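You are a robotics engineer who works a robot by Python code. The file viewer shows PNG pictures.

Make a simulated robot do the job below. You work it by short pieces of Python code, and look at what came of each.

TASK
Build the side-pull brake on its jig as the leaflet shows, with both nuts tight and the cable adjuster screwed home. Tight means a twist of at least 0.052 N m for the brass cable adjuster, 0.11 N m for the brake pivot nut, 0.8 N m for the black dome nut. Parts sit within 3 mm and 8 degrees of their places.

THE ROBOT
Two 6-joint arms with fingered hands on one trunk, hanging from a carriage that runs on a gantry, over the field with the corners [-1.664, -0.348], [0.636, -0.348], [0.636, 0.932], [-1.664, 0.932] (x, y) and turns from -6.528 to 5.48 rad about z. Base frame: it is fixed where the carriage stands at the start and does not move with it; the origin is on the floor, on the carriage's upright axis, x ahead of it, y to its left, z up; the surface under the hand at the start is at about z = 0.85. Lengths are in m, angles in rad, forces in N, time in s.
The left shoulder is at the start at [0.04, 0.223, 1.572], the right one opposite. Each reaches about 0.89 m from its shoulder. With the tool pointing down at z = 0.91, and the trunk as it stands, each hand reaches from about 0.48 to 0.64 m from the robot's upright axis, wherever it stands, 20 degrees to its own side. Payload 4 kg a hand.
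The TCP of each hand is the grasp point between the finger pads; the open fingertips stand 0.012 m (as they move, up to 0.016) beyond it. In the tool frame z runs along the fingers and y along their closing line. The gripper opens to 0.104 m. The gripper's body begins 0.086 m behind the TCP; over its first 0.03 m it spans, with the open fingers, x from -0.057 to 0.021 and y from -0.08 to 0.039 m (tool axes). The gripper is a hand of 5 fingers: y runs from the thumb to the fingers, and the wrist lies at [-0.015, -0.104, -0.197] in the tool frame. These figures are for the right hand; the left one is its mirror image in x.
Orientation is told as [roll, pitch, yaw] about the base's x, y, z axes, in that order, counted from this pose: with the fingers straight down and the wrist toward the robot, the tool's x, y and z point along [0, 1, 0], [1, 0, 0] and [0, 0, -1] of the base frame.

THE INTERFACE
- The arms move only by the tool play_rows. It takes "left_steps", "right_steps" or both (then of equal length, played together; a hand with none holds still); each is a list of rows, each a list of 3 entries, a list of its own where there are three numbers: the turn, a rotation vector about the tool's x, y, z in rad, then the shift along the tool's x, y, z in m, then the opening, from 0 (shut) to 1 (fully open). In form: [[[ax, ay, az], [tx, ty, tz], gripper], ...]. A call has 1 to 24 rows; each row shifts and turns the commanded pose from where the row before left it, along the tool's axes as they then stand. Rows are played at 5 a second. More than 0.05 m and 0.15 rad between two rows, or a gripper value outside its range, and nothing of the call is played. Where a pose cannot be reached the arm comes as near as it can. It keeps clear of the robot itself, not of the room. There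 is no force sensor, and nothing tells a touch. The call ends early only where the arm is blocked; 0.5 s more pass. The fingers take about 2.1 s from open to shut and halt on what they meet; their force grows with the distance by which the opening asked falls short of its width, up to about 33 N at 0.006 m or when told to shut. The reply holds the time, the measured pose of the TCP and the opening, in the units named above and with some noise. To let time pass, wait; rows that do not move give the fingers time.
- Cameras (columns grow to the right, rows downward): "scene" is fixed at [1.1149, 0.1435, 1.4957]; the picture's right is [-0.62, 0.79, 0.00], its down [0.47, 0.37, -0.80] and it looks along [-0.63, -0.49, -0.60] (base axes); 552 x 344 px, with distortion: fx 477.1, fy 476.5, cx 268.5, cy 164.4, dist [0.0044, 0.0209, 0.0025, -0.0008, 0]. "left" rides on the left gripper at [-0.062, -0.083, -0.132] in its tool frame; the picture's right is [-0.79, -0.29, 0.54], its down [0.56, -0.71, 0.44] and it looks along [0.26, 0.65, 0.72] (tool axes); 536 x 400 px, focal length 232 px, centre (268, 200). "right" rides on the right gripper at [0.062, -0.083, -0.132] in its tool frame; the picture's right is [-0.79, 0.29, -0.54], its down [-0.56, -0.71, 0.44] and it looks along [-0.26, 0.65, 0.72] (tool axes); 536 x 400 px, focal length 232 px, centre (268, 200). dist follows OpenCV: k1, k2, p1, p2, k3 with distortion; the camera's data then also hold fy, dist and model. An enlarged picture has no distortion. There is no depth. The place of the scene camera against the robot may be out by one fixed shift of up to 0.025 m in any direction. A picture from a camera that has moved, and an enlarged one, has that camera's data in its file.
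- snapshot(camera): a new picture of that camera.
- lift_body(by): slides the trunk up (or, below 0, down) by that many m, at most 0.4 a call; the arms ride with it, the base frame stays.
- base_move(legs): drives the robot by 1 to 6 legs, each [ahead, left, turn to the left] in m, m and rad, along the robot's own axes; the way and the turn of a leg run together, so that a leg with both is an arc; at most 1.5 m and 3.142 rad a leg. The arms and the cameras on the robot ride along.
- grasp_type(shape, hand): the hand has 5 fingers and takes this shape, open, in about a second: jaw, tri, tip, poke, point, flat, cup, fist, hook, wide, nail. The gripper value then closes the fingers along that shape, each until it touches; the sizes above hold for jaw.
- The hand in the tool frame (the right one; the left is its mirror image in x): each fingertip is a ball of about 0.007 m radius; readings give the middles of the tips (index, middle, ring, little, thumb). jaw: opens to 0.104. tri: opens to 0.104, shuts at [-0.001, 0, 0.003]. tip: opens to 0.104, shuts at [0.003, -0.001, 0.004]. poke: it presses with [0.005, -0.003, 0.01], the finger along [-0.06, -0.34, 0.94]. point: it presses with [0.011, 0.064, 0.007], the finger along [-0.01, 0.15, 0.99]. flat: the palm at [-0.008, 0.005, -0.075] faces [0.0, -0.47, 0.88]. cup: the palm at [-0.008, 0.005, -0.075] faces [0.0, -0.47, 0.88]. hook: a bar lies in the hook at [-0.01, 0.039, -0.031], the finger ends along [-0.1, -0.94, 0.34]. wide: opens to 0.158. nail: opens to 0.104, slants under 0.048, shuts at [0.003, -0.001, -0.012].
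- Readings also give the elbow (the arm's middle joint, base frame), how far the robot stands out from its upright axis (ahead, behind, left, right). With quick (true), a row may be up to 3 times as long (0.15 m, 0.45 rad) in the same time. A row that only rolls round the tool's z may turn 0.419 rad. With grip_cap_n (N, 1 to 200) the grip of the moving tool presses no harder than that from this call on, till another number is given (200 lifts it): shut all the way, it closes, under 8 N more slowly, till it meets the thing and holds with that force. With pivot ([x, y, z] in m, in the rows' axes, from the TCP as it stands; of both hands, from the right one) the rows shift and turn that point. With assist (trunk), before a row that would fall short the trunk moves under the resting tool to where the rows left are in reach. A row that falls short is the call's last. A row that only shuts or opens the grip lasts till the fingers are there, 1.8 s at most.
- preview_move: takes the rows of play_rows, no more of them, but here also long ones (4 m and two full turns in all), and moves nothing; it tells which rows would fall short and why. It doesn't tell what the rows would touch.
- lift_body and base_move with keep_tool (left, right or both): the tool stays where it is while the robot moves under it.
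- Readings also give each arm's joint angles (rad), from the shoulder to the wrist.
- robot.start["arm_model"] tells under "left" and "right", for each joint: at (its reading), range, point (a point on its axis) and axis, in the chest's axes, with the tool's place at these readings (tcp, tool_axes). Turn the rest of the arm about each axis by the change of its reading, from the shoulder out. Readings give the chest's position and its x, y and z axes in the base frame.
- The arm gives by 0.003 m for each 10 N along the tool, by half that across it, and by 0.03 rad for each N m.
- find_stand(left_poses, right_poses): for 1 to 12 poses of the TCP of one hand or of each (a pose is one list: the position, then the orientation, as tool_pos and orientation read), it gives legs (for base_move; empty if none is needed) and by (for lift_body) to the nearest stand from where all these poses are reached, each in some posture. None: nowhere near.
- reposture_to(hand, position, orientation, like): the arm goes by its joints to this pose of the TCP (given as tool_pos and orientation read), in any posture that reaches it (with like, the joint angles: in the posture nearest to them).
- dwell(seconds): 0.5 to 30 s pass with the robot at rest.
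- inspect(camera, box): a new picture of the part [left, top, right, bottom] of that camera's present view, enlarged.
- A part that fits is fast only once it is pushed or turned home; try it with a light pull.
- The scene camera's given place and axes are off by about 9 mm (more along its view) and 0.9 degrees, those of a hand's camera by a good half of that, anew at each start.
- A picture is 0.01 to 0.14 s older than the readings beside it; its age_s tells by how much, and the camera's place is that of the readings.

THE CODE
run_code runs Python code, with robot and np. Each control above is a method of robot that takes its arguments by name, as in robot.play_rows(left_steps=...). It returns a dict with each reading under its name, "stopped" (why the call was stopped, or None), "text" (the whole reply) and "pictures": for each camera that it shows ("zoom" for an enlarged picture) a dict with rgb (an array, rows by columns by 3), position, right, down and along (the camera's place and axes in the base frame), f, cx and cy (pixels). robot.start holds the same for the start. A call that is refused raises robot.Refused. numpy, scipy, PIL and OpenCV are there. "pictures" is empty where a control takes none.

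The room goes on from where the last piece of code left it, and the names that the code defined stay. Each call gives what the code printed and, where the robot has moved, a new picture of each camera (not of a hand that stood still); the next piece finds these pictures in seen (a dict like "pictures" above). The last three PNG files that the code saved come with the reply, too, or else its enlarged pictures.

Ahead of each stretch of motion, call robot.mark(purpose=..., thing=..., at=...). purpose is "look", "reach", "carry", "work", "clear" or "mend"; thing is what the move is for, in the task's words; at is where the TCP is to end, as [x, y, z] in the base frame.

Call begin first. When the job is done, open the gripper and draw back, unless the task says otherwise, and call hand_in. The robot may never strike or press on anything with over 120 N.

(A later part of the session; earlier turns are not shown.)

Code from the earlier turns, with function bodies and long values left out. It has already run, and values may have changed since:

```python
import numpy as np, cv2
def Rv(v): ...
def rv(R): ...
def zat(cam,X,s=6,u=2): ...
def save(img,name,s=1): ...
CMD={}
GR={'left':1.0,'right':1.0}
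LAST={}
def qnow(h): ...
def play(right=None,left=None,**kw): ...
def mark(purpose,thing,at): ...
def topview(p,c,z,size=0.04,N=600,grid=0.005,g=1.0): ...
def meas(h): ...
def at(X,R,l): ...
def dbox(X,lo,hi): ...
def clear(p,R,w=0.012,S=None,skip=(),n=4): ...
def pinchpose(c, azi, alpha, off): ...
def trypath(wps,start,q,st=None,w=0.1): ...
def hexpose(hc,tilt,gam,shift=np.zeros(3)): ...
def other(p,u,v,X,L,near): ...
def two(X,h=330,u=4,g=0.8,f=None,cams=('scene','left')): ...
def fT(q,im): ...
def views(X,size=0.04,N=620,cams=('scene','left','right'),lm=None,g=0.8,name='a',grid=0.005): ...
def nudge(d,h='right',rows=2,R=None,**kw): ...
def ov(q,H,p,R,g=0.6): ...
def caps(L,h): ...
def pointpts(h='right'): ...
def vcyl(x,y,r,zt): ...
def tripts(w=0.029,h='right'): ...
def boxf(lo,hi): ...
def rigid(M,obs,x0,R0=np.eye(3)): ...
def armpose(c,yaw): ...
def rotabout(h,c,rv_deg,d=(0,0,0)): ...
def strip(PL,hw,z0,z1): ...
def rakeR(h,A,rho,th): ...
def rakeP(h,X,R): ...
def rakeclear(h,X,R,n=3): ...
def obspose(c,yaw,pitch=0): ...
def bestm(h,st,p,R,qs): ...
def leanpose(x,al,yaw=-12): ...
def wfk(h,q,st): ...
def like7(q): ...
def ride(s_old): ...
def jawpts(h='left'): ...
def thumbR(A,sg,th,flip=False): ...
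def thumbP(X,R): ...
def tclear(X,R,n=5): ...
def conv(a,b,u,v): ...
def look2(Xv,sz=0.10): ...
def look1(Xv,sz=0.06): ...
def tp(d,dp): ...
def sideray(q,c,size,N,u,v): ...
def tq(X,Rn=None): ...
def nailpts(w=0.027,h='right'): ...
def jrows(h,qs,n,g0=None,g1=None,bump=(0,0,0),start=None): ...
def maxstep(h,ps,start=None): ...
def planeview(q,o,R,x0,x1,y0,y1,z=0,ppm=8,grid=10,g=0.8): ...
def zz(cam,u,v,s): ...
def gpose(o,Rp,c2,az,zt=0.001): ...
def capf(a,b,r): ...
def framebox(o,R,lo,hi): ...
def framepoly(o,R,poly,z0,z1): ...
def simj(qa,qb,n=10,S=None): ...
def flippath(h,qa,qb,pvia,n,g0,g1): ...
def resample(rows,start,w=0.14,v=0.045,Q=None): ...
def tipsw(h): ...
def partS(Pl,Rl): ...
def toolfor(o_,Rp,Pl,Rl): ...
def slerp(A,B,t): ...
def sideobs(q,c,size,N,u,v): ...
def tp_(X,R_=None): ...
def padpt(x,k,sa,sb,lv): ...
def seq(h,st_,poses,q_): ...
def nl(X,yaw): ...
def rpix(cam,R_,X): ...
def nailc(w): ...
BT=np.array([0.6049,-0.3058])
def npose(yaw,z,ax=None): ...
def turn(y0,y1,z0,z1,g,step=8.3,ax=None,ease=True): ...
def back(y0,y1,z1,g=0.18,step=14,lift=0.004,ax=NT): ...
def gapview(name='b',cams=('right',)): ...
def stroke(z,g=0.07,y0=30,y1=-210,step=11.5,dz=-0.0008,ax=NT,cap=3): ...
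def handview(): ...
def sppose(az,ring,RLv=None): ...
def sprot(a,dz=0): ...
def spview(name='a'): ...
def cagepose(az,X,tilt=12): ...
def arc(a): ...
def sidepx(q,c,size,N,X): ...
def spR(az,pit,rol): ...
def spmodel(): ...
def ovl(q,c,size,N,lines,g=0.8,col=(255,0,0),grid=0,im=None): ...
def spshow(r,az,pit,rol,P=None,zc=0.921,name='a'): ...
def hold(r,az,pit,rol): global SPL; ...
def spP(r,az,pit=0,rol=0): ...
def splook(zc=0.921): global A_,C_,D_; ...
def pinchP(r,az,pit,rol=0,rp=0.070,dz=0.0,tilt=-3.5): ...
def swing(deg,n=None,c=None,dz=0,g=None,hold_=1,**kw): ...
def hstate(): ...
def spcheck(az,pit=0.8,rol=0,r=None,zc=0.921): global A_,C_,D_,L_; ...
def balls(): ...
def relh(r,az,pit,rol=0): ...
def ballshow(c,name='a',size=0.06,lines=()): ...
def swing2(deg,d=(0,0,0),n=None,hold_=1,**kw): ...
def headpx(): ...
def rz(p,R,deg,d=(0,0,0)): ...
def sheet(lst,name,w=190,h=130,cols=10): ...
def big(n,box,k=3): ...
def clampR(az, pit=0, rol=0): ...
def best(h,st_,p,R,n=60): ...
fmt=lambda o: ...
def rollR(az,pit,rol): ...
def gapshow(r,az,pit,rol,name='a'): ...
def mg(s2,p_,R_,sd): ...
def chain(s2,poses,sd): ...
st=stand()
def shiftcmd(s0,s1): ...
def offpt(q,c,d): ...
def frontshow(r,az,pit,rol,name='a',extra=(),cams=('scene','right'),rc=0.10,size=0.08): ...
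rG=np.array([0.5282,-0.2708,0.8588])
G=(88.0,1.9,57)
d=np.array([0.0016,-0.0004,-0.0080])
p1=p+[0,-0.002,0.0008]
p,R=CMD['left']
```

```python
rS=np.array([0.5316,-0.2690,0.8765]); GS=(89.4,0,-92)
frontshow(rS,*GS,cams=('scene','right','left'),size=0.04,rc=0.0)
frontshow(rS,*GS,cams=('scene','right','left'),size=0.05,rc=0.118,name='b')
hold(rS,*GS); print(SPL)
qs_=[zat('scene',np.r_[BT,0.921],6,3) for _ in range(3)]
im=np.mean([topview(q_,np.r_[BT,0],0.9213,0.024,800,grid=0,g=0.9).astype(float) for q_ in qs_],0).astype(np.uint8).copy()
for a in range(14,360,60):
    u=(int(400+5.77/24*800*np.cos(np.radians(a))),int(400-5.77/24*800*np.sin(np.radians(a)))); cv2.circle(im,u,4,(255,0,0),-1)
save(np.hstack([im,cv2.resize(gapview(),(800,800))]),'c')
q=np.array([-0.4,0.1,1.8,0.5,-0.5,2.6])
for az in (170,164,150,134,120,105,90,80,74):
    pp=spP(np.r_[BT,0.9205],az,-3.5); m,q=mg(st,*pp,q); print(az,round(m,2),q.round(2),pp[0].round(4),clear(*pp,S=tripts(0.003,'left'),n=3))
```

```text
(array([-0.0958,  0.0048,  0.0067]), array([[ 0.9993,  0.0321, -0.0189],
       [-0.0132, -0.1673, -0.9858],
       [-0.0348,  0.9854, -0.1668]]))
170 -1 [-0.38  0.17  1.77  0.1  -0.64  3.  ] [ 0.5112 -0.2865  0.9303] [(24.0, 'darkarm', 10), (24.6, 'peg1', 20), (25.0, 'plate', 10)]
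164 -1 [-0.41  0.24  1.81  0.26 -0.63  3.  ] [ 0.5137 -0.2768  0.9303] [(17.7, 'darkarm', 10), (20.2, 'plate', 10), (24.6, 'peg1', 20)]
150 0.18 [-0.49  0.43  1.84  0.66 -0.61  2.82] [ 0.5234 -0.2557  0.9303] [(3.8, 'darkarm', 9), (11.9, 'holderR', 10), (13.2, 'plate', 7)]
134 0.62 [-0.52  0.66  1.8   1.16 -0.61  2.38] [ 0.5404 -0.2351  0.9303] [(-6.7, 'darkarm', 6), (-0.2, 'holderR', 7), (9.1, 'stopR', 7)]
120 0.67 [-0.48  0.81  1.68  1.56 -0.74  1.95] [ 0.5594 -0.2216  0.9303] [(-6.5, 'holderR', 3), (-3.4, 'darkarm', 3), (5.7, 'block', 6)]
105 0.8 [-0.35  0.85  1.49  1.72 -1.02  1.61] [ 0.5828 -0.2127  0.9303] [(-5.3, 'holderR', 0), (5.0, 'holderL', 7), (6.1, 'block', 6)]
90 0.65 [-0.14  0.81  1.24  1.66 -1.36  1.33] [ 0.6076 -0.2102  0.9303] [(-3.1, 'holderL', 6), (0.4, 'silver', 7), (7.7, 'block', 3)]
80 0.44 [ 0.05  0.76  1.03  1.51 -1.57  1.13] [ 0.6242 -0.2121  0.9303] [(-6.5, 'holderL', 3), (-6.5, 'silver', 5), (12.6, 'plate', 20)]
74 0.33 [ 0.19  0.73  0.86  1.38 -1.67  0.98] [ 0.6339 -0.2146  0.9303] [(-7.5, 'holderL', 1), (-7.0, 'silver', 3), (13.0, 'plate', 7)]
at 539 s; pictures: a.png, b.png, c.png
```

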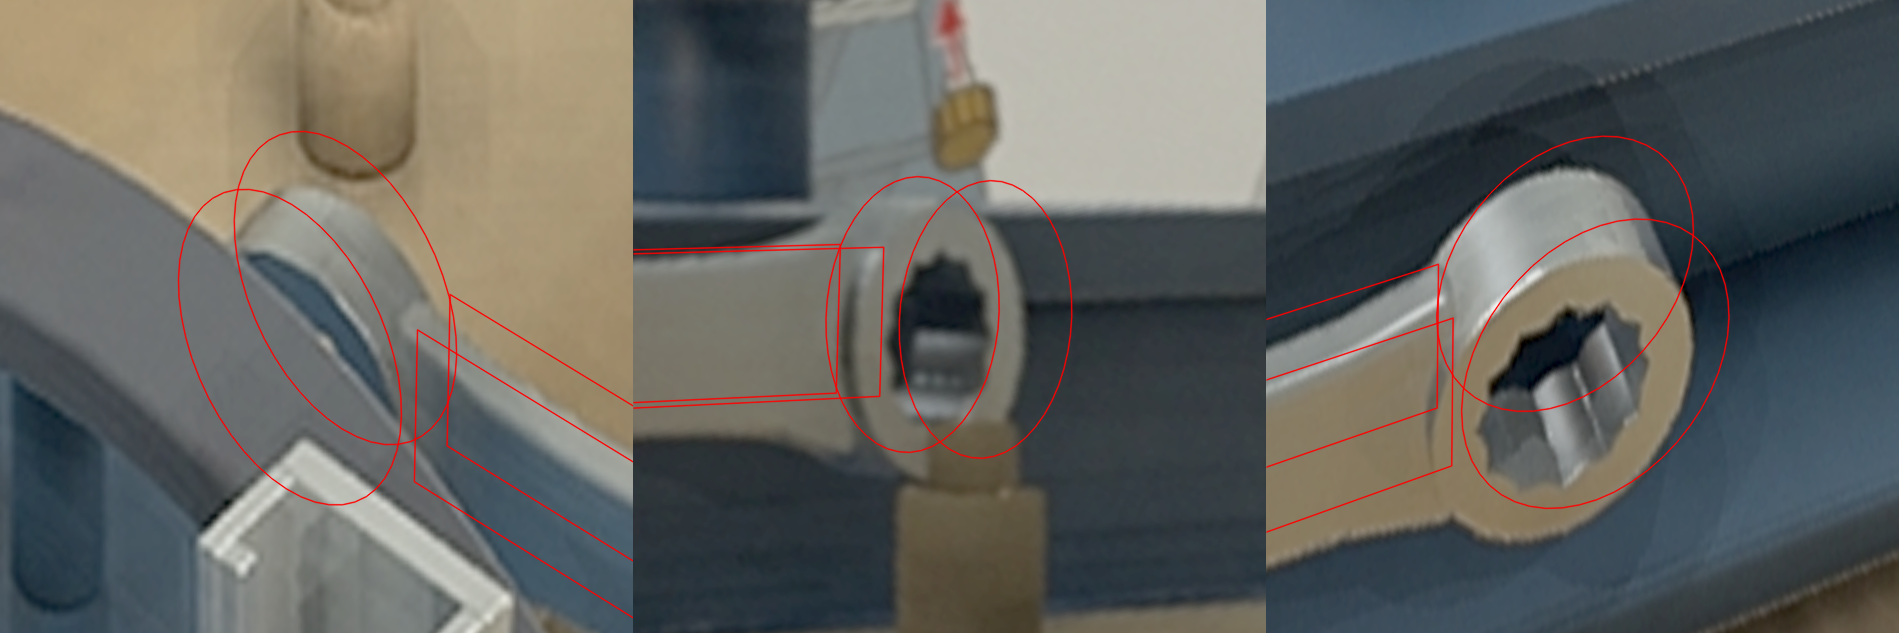

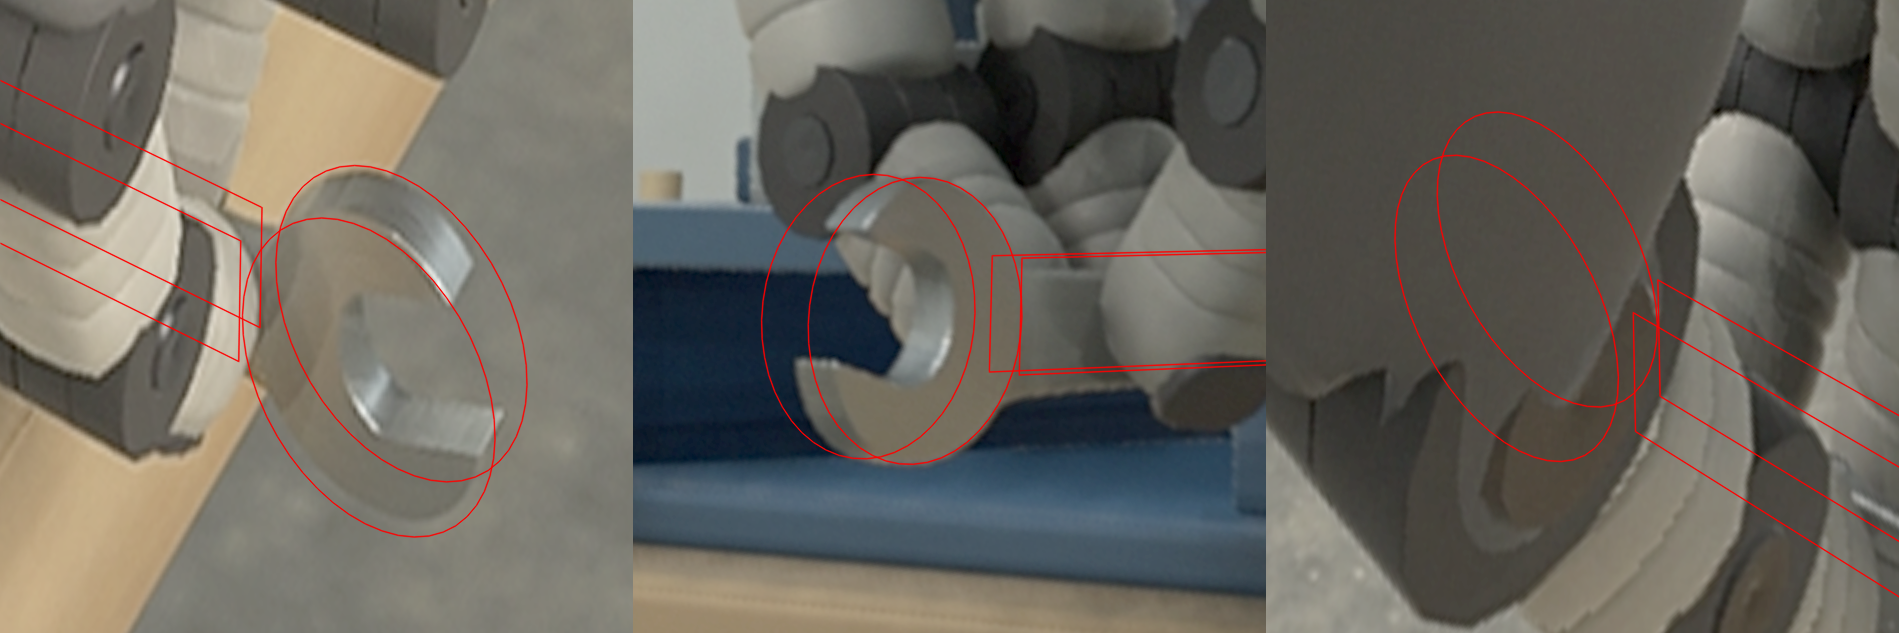

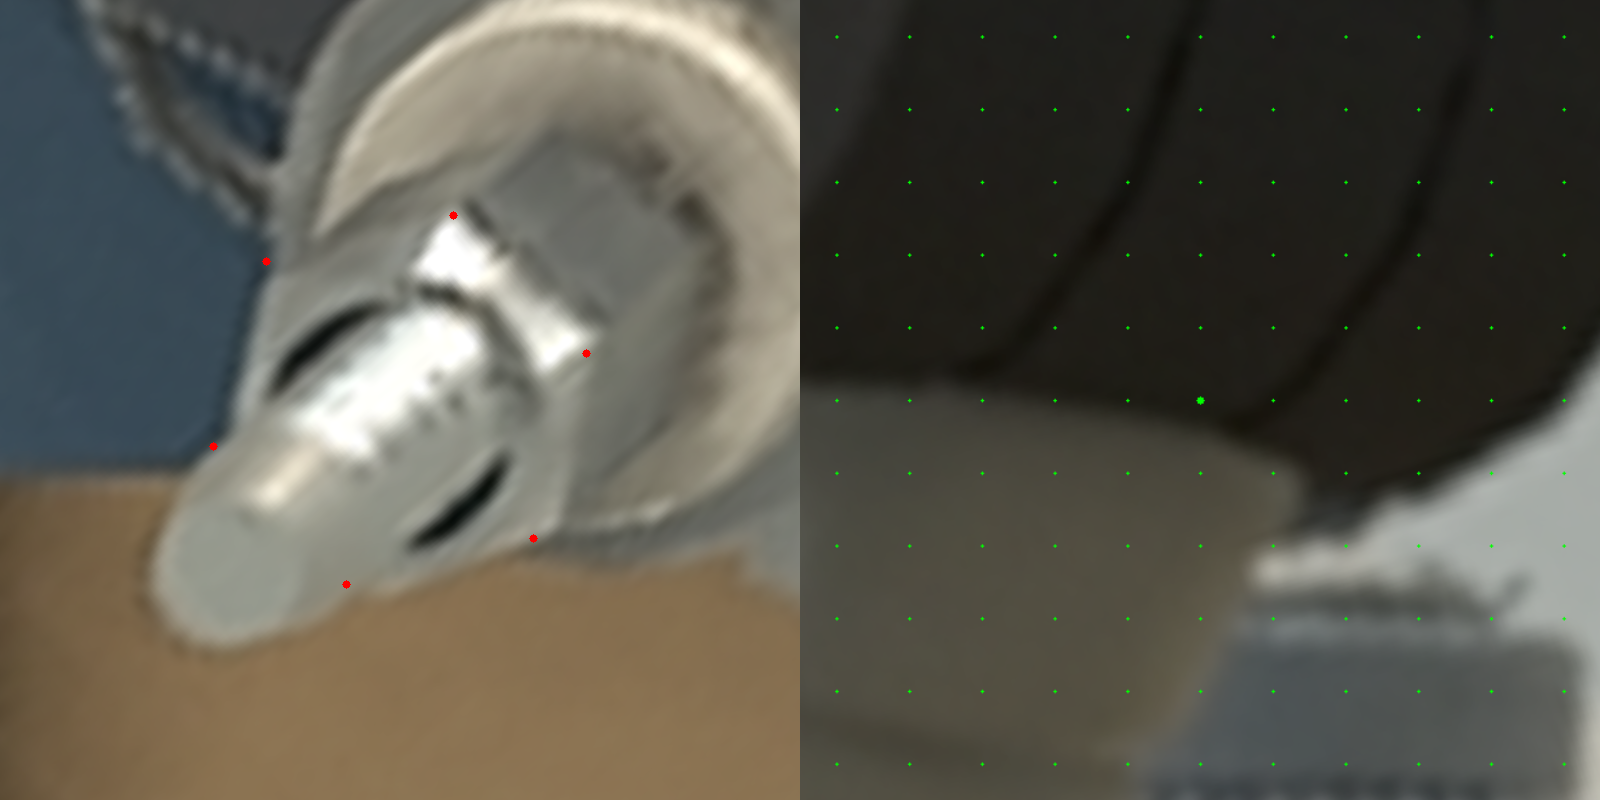

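```python
rS=np.array([0.5337,-0.2672,0.8751]); GS=(90.5,-0.6,-92)
hold(rS-np.array([0.0007,0.0021,-0.0007]),*GS); print(SPL)   # relative to the true hand pose (reading bias removed)
seeds={'B1':[-0.4,0.1,1.8,0.5,-0.5,2.6],'B2':[-0.4,0.3,1.5,-2.0,0.4,-1.0],'B3':[0,0,1.5,2.4,0.8,1.0],'B4':[0,0,1.5,-0.7,-0.8,-2.2]}
for az in range(140,300,10):
    pp=spP(np.r_[BT,0.9205],az,-3); o={}
    for k,sd in seeds.items():
        m,q=mg(st,*pp,sd)
        if m>0: o[k]=(round(m,2),q.round(1).tolist())
    print(az,o,[c_[:2] for c_ in clear(*pp,S=tripts(0.003,'left'),n=2)])
```

```text
(array([-0.096 ,  0.006 ,  0.0076]), array([[ 0.9984,  0.0432, -0.0377],
       [-0.0299, -0.1676, -0.9854],
       [-0.0489,  0.9849, -0.1661]]))
140 {'B1': (np.float64(0.43), [-0.5, 0.6, 1.8, 0.9, -0.6, 2.6]), 'B2': (np.float64(0.66), [-0.5, 0.6, 1.4, -1.5, 0.5, -1.3])} [(-3.2, 'darkarm'), (4.5, 'holderR')]
150 {'B1': (np.float64(0.17), [-0.5, 0.4, 1.8, 0.6, -0.6, 2.8]), 'B2': (np.float64(0.69), [-0.5, 0.6, 1.5, -1.9, 0.4, -0.8])} [(4.2, 'darkarm'), (12.2, 'plate')]
160 {'B2': (np.float64(0.48), [-0.4, 0.6, 1.6, -2.4, 0.4, -0.2])} [(13.8, 'darkarm'), (16.9, 'plate')]
170 {'B2': (np.float64(0.08), [-0.4, 0.5, 1.7, -2.8, 0.5, 0.2]), 'B4': (np.float64(0.02), [-0.4, 0.1, 1.8, 0.0, -0.6, -3.0])} [(23.3, 'peg1'), (24.5, 'darkarm')]
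180 {'B4': (np.float64(0.23), [-0.3, 0.1, 1.7, -0.2, -0.7, -2.7])} [(25.0, 'peg1'), (27.3, 'peg4')]
190 {'B4': (np.float64(0.17), [-0.2, -0.0, 1.6, -0.4, -0.7, -2.5])} [(22.2, 'peg4'), (29.3, 'tube2')]
200 {'B4': (np.float64(0.14), [-0.1, -0.0, 1.5, -0.6, -0.8, -2.2])} [(19.9, 'tube2'), (23.6, 'peg4')]
210 {'B3': (np.float64(0.09), [-0.0, 0.2, 1.6, 2.8, 1.0, 0.9]), 'B4': (np.float64(0.12), [-0.0, -0.1, 1.4, -0.7, -0.9, -2.0])} [(12.9, 'tube2'), (27.3, 'peg4')]
220 {'B3': (np.float64(0.2), [0.1, 0.2, 1.5, 2.7, 1.1, 1.1]), 'B4': (np.float64(0.12), [0.1, -0.1, 1.2, -0.8, -1.0, -1.8])} [(5.8, 'tube2'), (30.0, 'tube1')]
230 {'B3': (np.float64(0.27), [0.2, 0.2, 1.4, 2.6, 1.2, 1.2]), 'B4': (np.float64(0.13), [0.2, -0.0, 1.1, -0.8, -1.1, -1.7])} [(7.8, 'tube2'), (27.6, 'tube1')]
240 {'B3': (np.float64(0.32), [0.3, 0.1, 1.2, 2.5, 1.3, 1.4]), 'B4': (np.float64(0.14), [0.3, -0.0, 0.9, -0.9, -1.1, -1.5])} [(11.0, 'tube2'), (29.2, 'tube1')]
250 {'B3': (np.float64(0.33), [0.4, 0.2, 1.0, 2.5, 1.3, 1.5]), 'B4': (np.float64(0.17), [0.5, -0.0, 0.7, -0.8, -1.2, -1.3])} [(16.3, 'tube2'), (32.3, 'blk1')]
260 {'B3': (np.float64(0.34), [0.6, 0.2, 0.7, 2.5, 1.3, 1.7]), 'B4': (np.float64(0.0), [0.7, 0.0, 0.3, -0.8, -1.2, -1.1])} [(27.0, 'tube2'), (33.6, 'blk1')]
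270 {} [(23.5, 'leaflet'), (40.8, 'boards')]
280 {} [(12.0, 'leaflet'), (43.4, 'boards')]
290 {} [(4.9, 'leaflet'), (43.5, 'table')]
at 539 s; pictures: none, as the robot has not moved
```

```python
for dz,dy in ((0,0),(-0.03,0),(-0.06,0),(0,-0.03),(0,-0.05)):
    s2=(st[0],st[1]+dy,st[2],st[3]+dz); q=np.array(seeds['B4']); o=[]
    for az in (165,170,175,185,200,220,240,250,257,263,268):
        m,q=mg(s2,*spP(np.r_[BT,0.9205],az,-3),q); o.append(round(m,2))
    print(dz,dy,o,q.round(2))
```

```text
0 0 [-1, np.float64(0.02), np.float64(0.14), np.float64(0.2), np.float64(0.14), np.float64(0.12), np.float64(0.14), np.float64(0.17), np.float64(0.15), -1, -1] [ 0.69  0.04  0.33 -0.73 -1.26 -1.07]
-0.03 0 [-1, np.float64(0.04), np.float64(0.14), np.float64(0.2), np.float64(0.13), np.float64(0.11), np.float64(0.14), np.float64(0.16), np.float64(0.18), np.float64(0.2), np.float64(-0.04)] [ 0.76  0.04  0.26 -0.75 -1.27 -1.06]
-0.06 0 [-1, np.float64(0.06), np.float64(0.13), np.float64(0.2), np.float64(0.12), np.float64(0.1), np.float64(0.13), np.float64(0.16), np.float64(0.18), np.float64(0.2), np.float64(0.22)] [ 0.66  0.04  0.56 -0.72 -1.42 -1.2 ]
0 -0.03 [-1, np.float64(0.03), np.float64(0.15), np.float64(0.18), np.float64(0.12), np.float64(0.1), np.float64(0.13), np.float64(0.15), np.float64(0.17), np.float64(0.19), np.float64(0.09)] [ 0.63  0.03  0.39 -0.75 -1.28 -1.06]
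0 -0.05 [-1, np.float64(0.04), np.float64(0.16), np.float64(0.17), np.float64(0.11), np.float64(0.09), np.float64(0.12), np.float64(0.14), np.float64(0.17), np.float64(0.19), np.float64(0.2)] [ 0.51  0.03  0.6  -0.74 -1.35 -1.12]
at 539 s; pictures: none, as the robot has not moved
```

```python
def heldpts():
    L=[np.r_[SPL[0]+SPL[1]@[r_,0,0],rad] for r_,rad in [(0,0.009)]+[(x,0.005) for x in np.arange(0.012,0.085,0.008)]+[(0.122,0.011)]]
    return np.vstack([tripts(0.003,'left'),L])
HS=heldpts()
pT,RT=spP(np.r_[BT,0.9400],257,-3); mT,qT=mg(st,pT,RT,[0.6,0.03,0.5,-0.75,-1.25,-1.15]); print(mT,qT)
qa=qnow('left'); p,R=CMD['left']
rows,Q=flippath('left',qa,qT,[p+[0,0.01,0.11],pT+[-0.06,0.06,0.07]],120,0,0)
dp=pT-rows[-1][0]; d0=p-wfk('left',qa,st)[0]; dR=rv(RT@rows[-1][1].T); dR0=rv(R@wfk('left',qa,st)[1].T)
rows=[(p_+d0*(1-t)+dp*t,Rv(dR*t+dR0*(1-t))@R_,0.0) for (p_,R_,g_),t in zip(rows,np.linspace(0,1,121)[1:])]
rows,Q=resample(rows,(p,R),w=0.135,v=0.035,Q=Q)
print(len(rows),maxstep('left',rows) if False else '')
for (p_,R_,g_),q_ in list(zip(rows,Q))[::2]+[(rows[-1],Q[-1])]: print(p_.round(3),(p_+R_@SPL[0]).round(3),q_.round(2),clear(p_,R_,S=HS,n=1))
```

```text
0.18317588831811557 [ 0.5508  0.0082  0.6054 -0.7935 -1.2698 -1.26  ]
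26 
[ 0.528 -0.174  0.895] [ 0.521 -0.27   0.886] [-0.2  -0.13  1.52 -0.97 -1.47  1.78] [(18.4, 'peg4', 72)]
[ 0.527 -0.182  0.924] [ 0.5   -0.272  0.903] [-0.22 -0.13  1.64 -0.95 -1.45  1.45] [(23.9, 'peg4', 72)]
[ 0.527 -0.197  0.945] [ 0.482 -0.276  0.913] [-0.19 -0.12  1.69 -0.93 -1.43  1.15] [(35.1, 'peg4', 72)]
[ 0.528 -0.218  0.962] [ 0.47  -0.28   0.917] [-0.14 -0.11  1.7  -0.91 -1.41  0.85] [(37.6, 'peg5', 72)]
[ 0.529 -0.241  0.974] [ 0.464 -0.283  0.917] [-0.08 -0.1   1.67 -0.9  -1.39  0.57] [(36.2, 'peg5', 72)]
[ 0.532 -0.263  0.981] [ 0.465 -0.284  0.914] [-0.01 -0.09  1.62 -0.88 -1.37  0.32] [(33.8, 'peg5', 72)]
[ 0.535 -0.287  0.985] [ 0.473 -0.285  0.911] [ 0.06 -0.08  1.53 -0.87 -1.36  0.07] [(32.4, 'peg5', 72)]
[ 0.539 -0.308  0.985] [ 0.485 -0.285  0.909] [ 0.13 -0.07  1.44 -0.86 -1.34 -0.15] [(29.8, 'peg4', 72)]
[ 0.545 -0.331  0.983] [ 0.504 -0.285  0.909] [ 0.2  -0.06  1.32 -0.84 -1.33 -0.39] [(27.9, 'peg4', 72)]
[ 0.551 -0.349  0.979] [ 0.524 -0.286  0.911] [ 0.26 -0.04  1.2  -0.83 -1.31 -0.59] [(26.9, 'darkarm', 72)]
[ 0.559 -0.367  0.972] [ 0.548 -0.289  0.917] [ 0.34 -0.03  1.06 -0.82 -1.3  -0.8 ] [(7.9, 'darkarm', 72)]
[ 0.567 -0.382  0.964] [ 0.572 -0.294  0.925] [ 0.41 -0.01  0.91 -0.81 -1.29 -1.  ] [(6.8, 'darkarm', 72)]
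[ 0.577 -0.395  0.953] [ 0.596 -0.302  0.935] [ 0.5   0.    0.72 -0.8  -1.27 -1.19] [(1.2, 'bolt', 72)]
[ 0.581 -0.399  0.949] [ 0.605 -0.306  0.94 ] [ 0.55  0.01  0.61 -0.79 -1.27 -1.26] [(3.6, 'bolt', 72)]
at 539 s; pictures: none, as the robot has not moved
```

```python
def carry(qT,pT,RT,via,g=0.0,n=120):
    qa=qnow('left'); p,R=CMD['left']
    rows,Q=flippath('left',qa,qT,via,n,g,g)
    f0=wfk('left',qa,st); dp=pT-rows[-1][0]; d0=p-f0[0]; dR=rv(RT@rows[-1][1].T); dR0=rv(R@f0[1].T)
    rows=[(p_+d0*(1-t)+dp*t,Rv(dR*t+dR0*(1-t))@R_,g) for (p_,R_,g_),t in zip(rows,np.linspace(0,1,n+1)[1:])]
    return resample(rows,(p,R),w=0.132,v=0.035,Q=Q)
rows,Q=carry(qT,pT,RT,[p+[0,0.01,0.12],pT+[-0.04,0.05,0.125]])
print(len(rows),[clear(p_,R_,S=HS,n=1)[0][0] for p_,R_,g_ in rows],Q[:,2].min())
PP=[(p,R)]+[r_[:2] for r_ in rows]; print(max(np.linalg.norm(rv(a[1].T@b[1])) for a,b in zip(PP,PP[1:])))
CURNUT='p'; mark('carry','spanner',pT)
play(left=rows[:14],grip_cap_n=18); print(LAST['left_fingertips'])
play(left=rows[14:]+[rows[-1]]); print(LAST['left_fingertips'])
r_,az_,pit_,rol_=splook(zc=0.932)
```

```text
27 [19.4, 24.3, 31.8, 40.7, 45.9, 51.4, 58.3, 60.0, 61.2, 61.5, 61.2, 60.7, 58.8, 56.4, 53.6, 52.0, 48.0, 38.7, 31.9, 23.6, 18.5, 14.1, 13.6, 14.0, 7.4, 1.6, 3.6] 0.6054033307744263
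0.14381973518766203
left t=542.5 pos [ 0.5453 -0.2998  1.0137] rpy [ 47.8  12.4 -84.8] w 0.0033 err mm [-0.2  1.1  1.6] deg [-0.13  0.07 -0.08] q [ 0.07 -0.06  1.6  -0.86 -1.35 -0.03] zc 1.4733
[[-0.0059, 0.0093, 0.0031], [0.0107, 0.0091, 0.0031], [0.0268, -0.0042, -0.0657], [0.0431, -0.0068, -0.0698], [-0.0016, -0.0037, 0.0014]]
left t=545.4 pos [ 0.5825 -0.3955  0.9504] rpy [  6.1  80.4 175.6] w 0.004 err mm [1.5 3.4 1.8] deg [-0.21 -0.16  0.13] q [ 0.53  0.01  0.64 -0.79 -1.28 -1.27] zc 1.4733
[[-0.0063, 0.0102, 0.0043], [0.0093, 0.0089, 0.0024], [0.0268, -0.0042, -0.0657], [0.0431, -0.0068, -0.0698], [-0.0016, -0.0037, 0.0014]]
pred [ 0.6062 -0.3023  0.9415] 257.1 -3.2 0.2
at 545 s; pictures: scene, left, a.png
```

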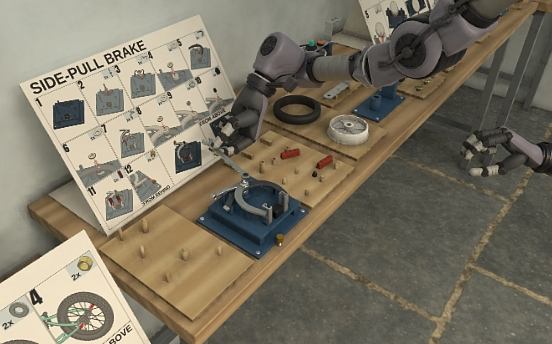

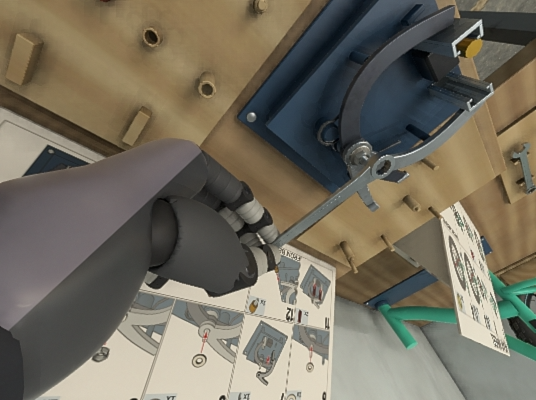

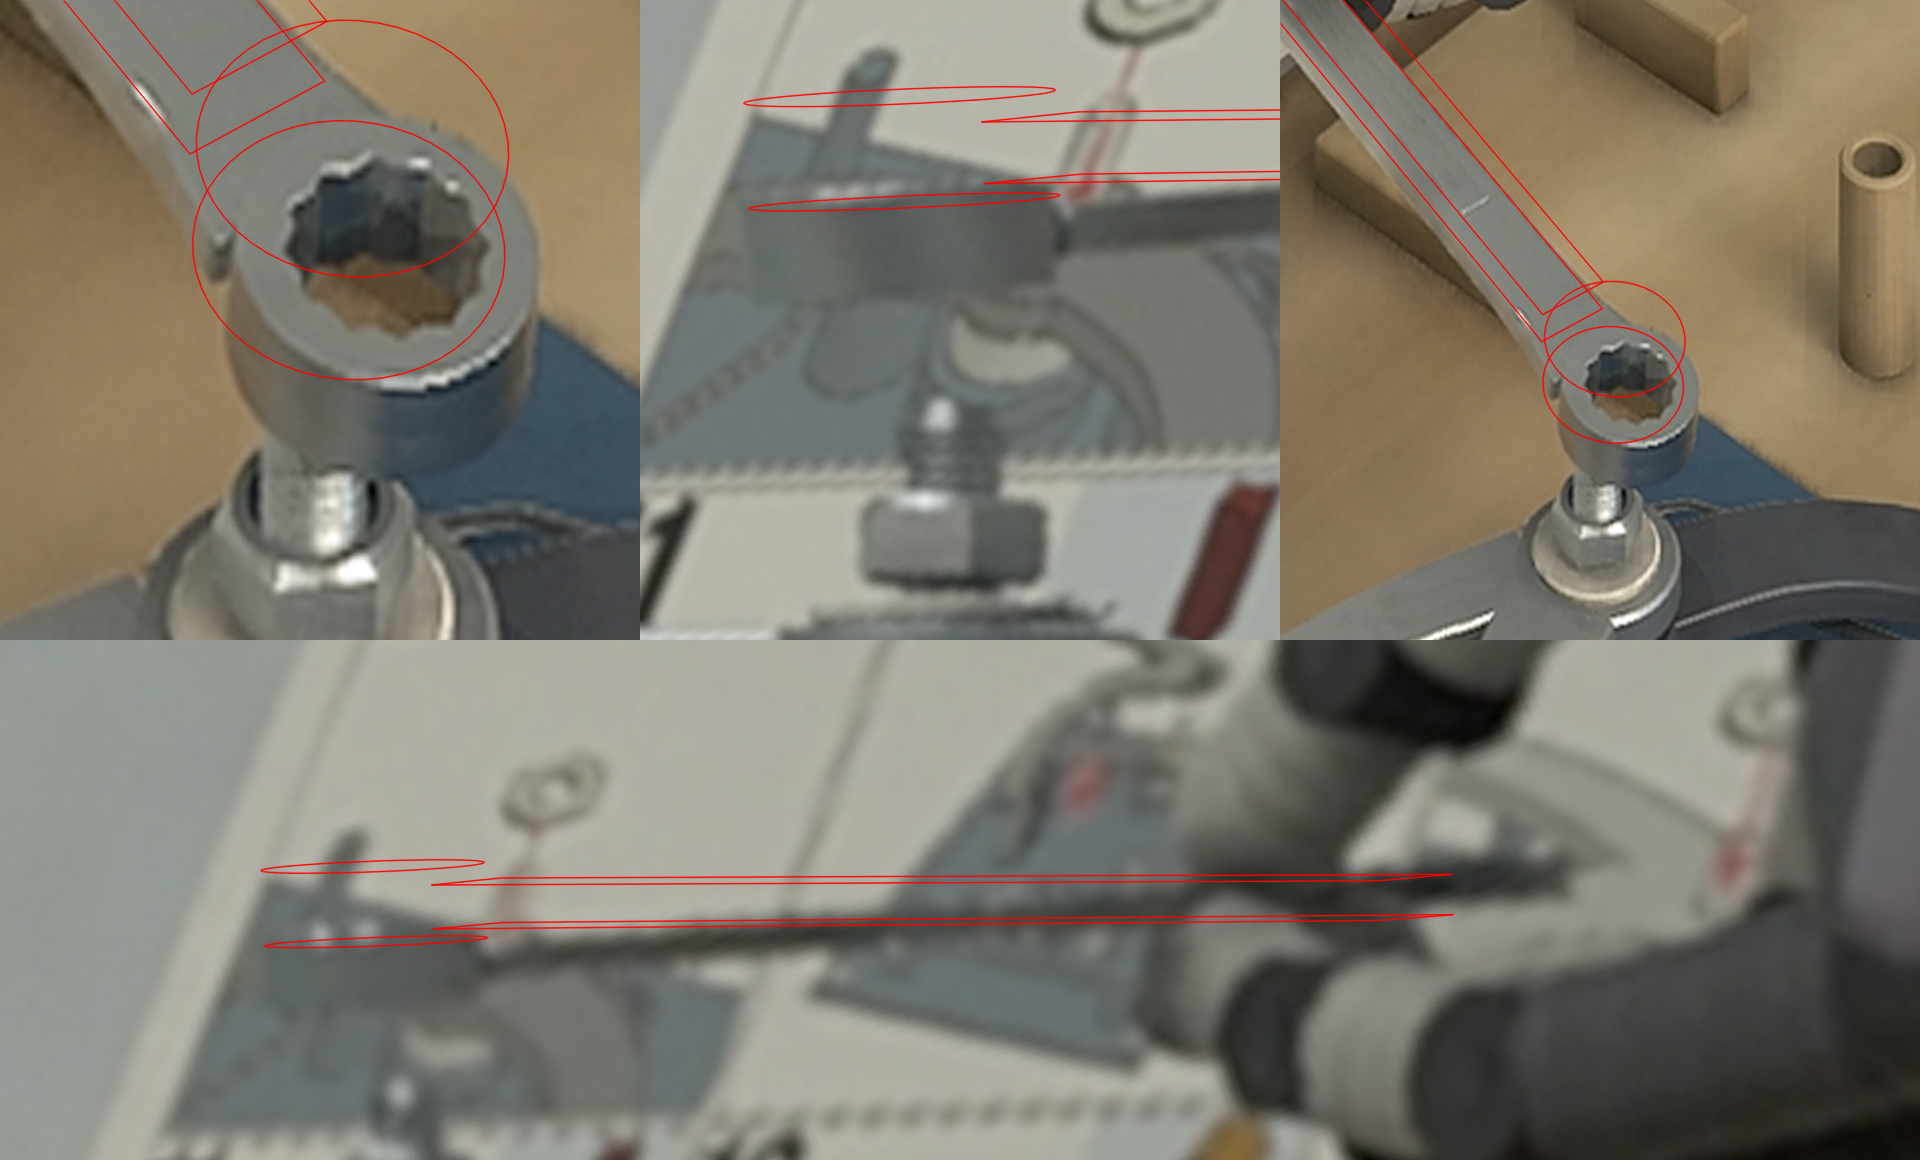

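```python
BT=np.array([0.6054,-0.3056])
def ringpx():
    q_=robot.inspect(camera='left',box=[340,130,430,197])['pictures']['zoom']['rgb']; return q_
def goto(r,az,pit,rol=0,n=4,extra=1,purpose='carry',thing='spanner',**kw):
    # move the held spanner from its present (measured) pose to the given one, keeping the present command offset
    pm,Rm=meas('left'); p0,R0_=CMD['left']; r0=pm+Rm@SPL[0]; Rs0=Rm@SPL[1]; Rs1=spR(az,pit,rol); rows=[]
    for t in np.r_[(1-np.cos(np.pi*np.arange(1,n+1)/n))/2*0.5+np.arange(1,n+1)/n*0.5,[1]*extra]:
        Q=Rv(rv(Rs1@Rs0.T)*t); rows.append((r0+(np.array(r)-r0)*t+Q@(p0-r0),Q@R0_,GR['left']))
    mark(purpose,thing,rows[-1][0]); play(left=rows,**kw)
hold((0.6052,-0.3007,0.9362),257.0,-6.2,0.5); print(SPL)
RP0=ringpx()
goto(np.r_[BT,0.9335],257,-3,0,n=4)
print(LAST['left_fingertips'])
r_,az_,pit_,rol_=splook(zc=0.928)
RP1=ringpx(); save(np.hstack([RP0,RP1,RP0//2+RP1//2]),'b')
```

```text
(array([-0.0976,  0.0114,  0.0072]), array([[ 0.9949,  0.0446, -0.0907],
       [-0.0817, -0.1727, -0.9816],
       [-0.0595,  0.984 , -0.1682]]))
left t=546.6 pos [ 0.5822 -0.4013  0.9422] rpy [-12.5  79.8 157.3] w 0.004 err mm [1.2 3.1 1.9] deg [-0.19 -0.05  0.21] q [ 0.62  0.01  0.46 -0.79 -1.25 -1.25] zc 1.4733
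[[-0.0063, 0.0102, 0.0043], [0.0093, 0.0089, 0.0024], [0.0268, -0.0042, -0.0657], [0.0431, -0.0068, -0.0698], [-0.0016, -0.0037, 0.0014]]
pred [ 0.6049 -0.3058  0.9335] 257.1 -3.0 -0.1
at 547 s; pictures: scene, left, a.png, b.png
```

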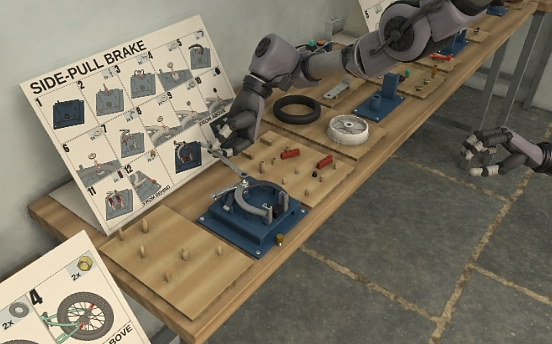

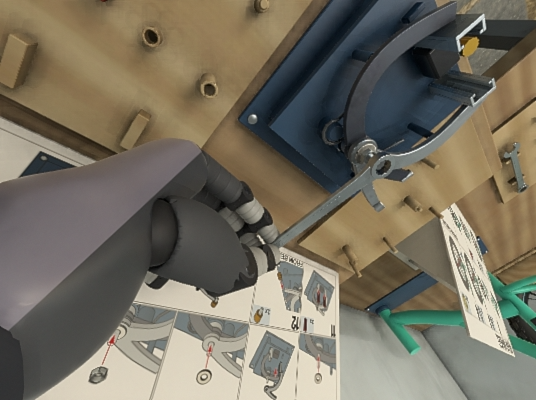

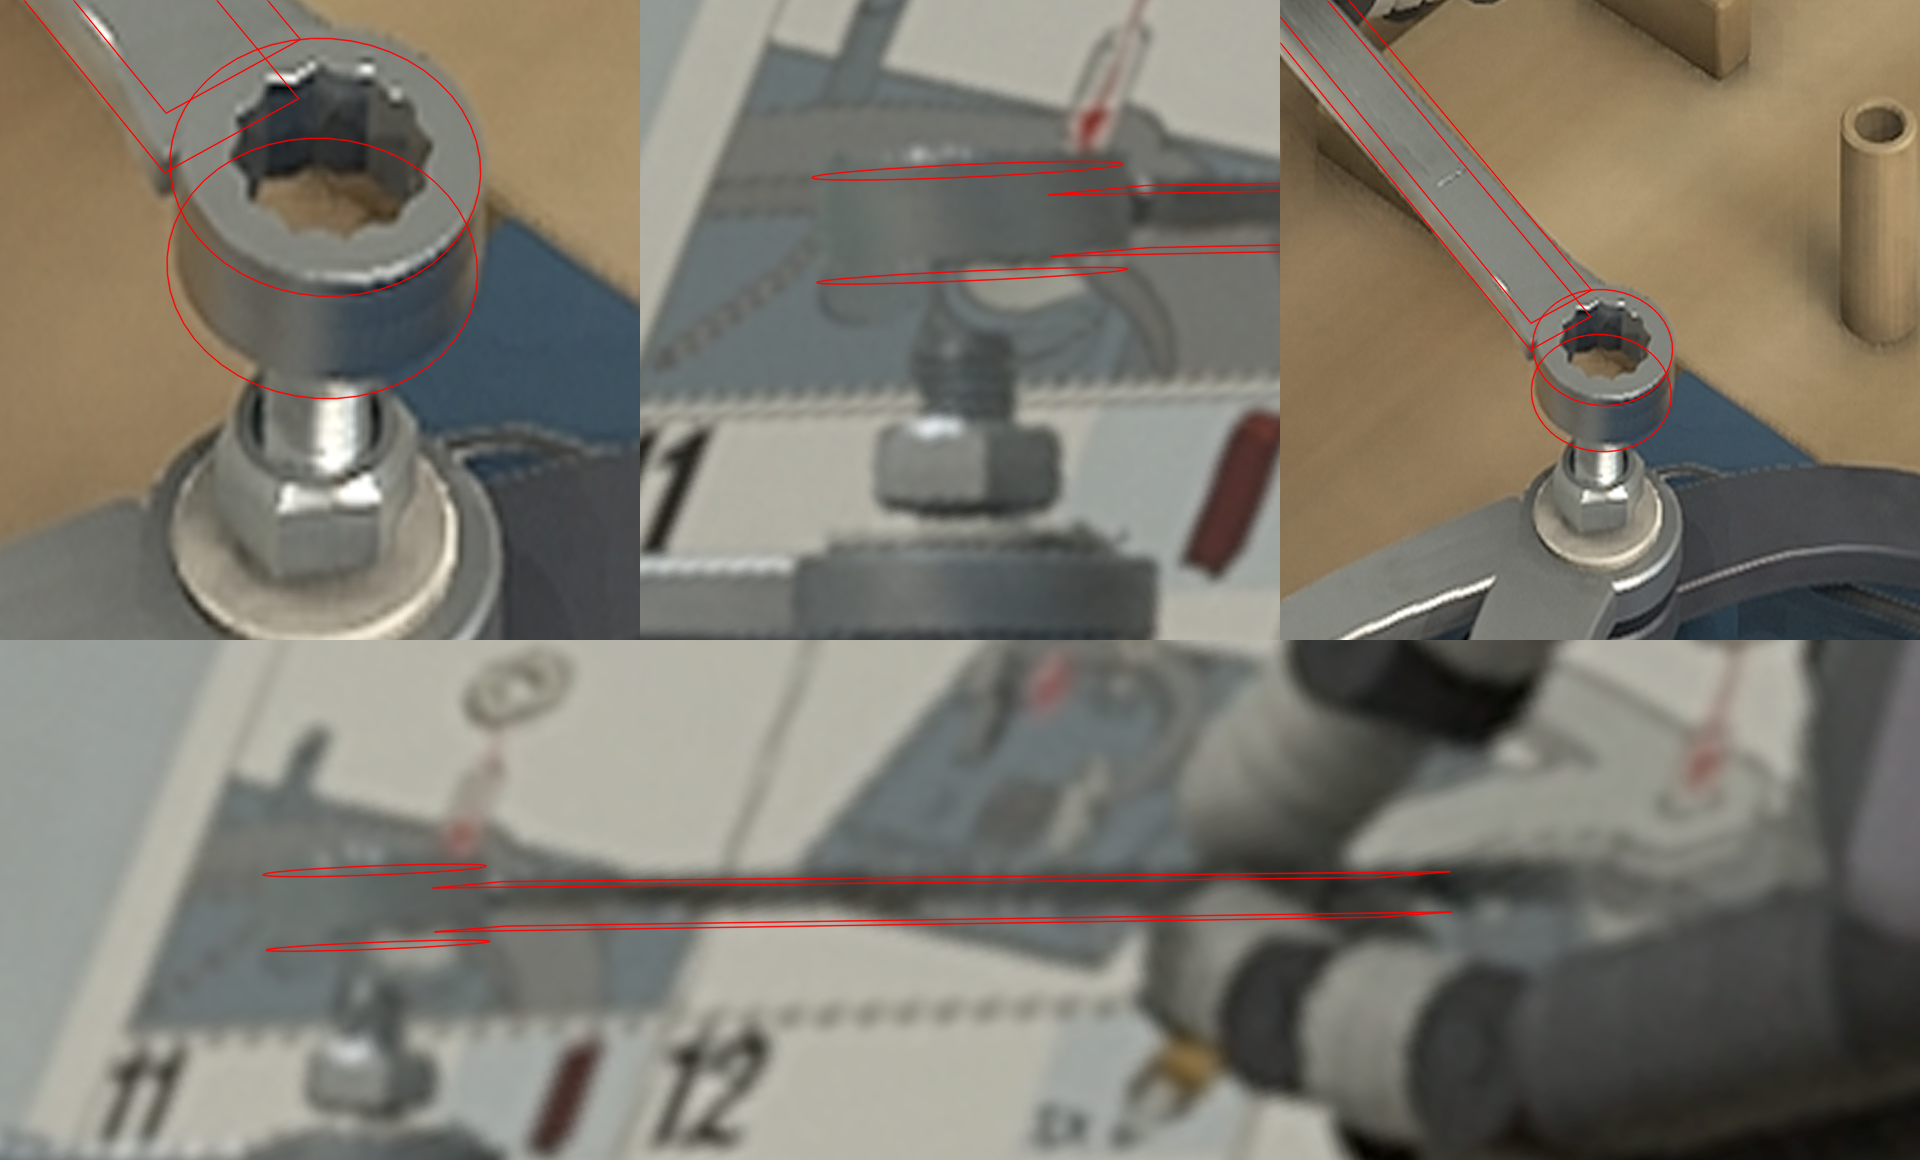

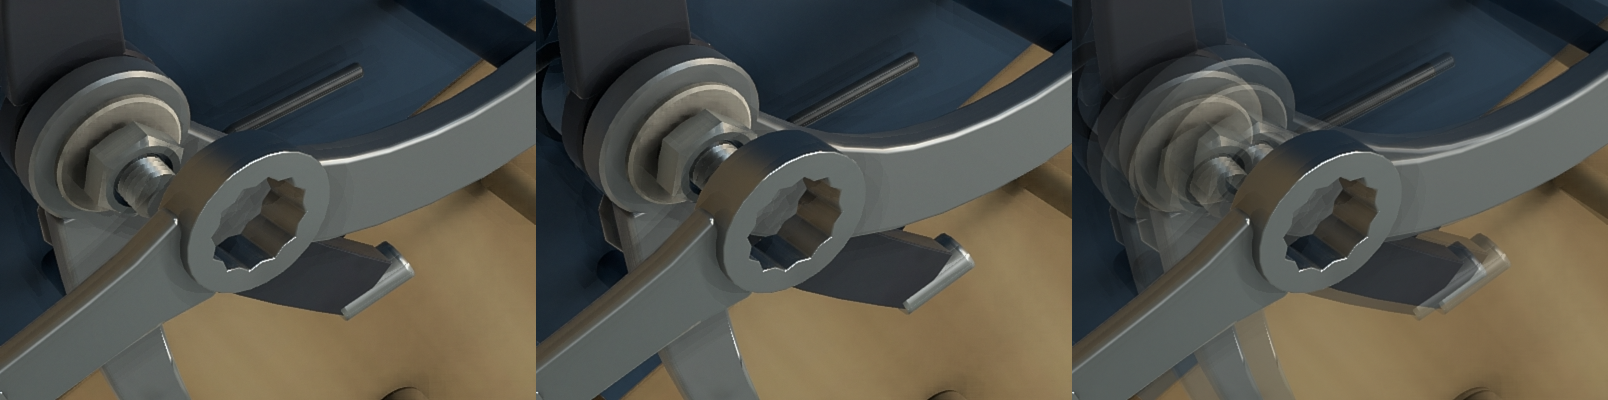

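```python
hold(np.r_[BT+[-0.00085,0.0003],0.9343],257.0,-2.5,0)
goto(np.r_[BT,0.9268],257,-2.5,0,n=3)
def teeth(zr,an,az,c=None,name='b',zn=0.9213):
    c=BT if c is None else c
    qs_=[zat('scene',np.r_[BT,0.925],6,3) for _ in range(3)]; out=[]
    for z,cc,angs in ((zr,c,np.arange(az,az+360,30)),(zn,BT,np.arange(an,an+360,60))):
        im=np.mean([topview(q_,np.r_[cc,0],z,0.022,800,grid=0,g=0.9).astype(float) for q_ in qs_],0).astype(np.uint8).copy()
        for a in angs:
            e=np.array([np.cos(np.radians(a)),-np.sin(np.radians(a))]); cv2.line(im,tuple((400+e*5.9/22*800).astype(int).tolist()),tuple((400+e*7.5/22*800).astype(int).tolist()),(255,0,0),1,cv2.LINE_AA)
        out.append(im)
    save(np.hstack(out),name)
r_,az_,pit_,rol_=splook(zc=0.924)
teeth(r_[2]+0.00295,17,az_,r_[:2])
```

```text
left t=547.5 pos [ 0.5825 -0.4014  0.9353] rpy [-12.3  79.8 157.6] w 0.004 err mm [0.6 3.2 2.6] deg [-0.22 -0.03  0.27] q [ 0.66  0.02  0.37 -0.8  -1.21 -1.21] zc 1.4733
pred [ 0.6047 -0.3054  0.9274] 257.1 -2.5 -0.0
at 548 s; pictures: scene, left, a.png, b.png
```

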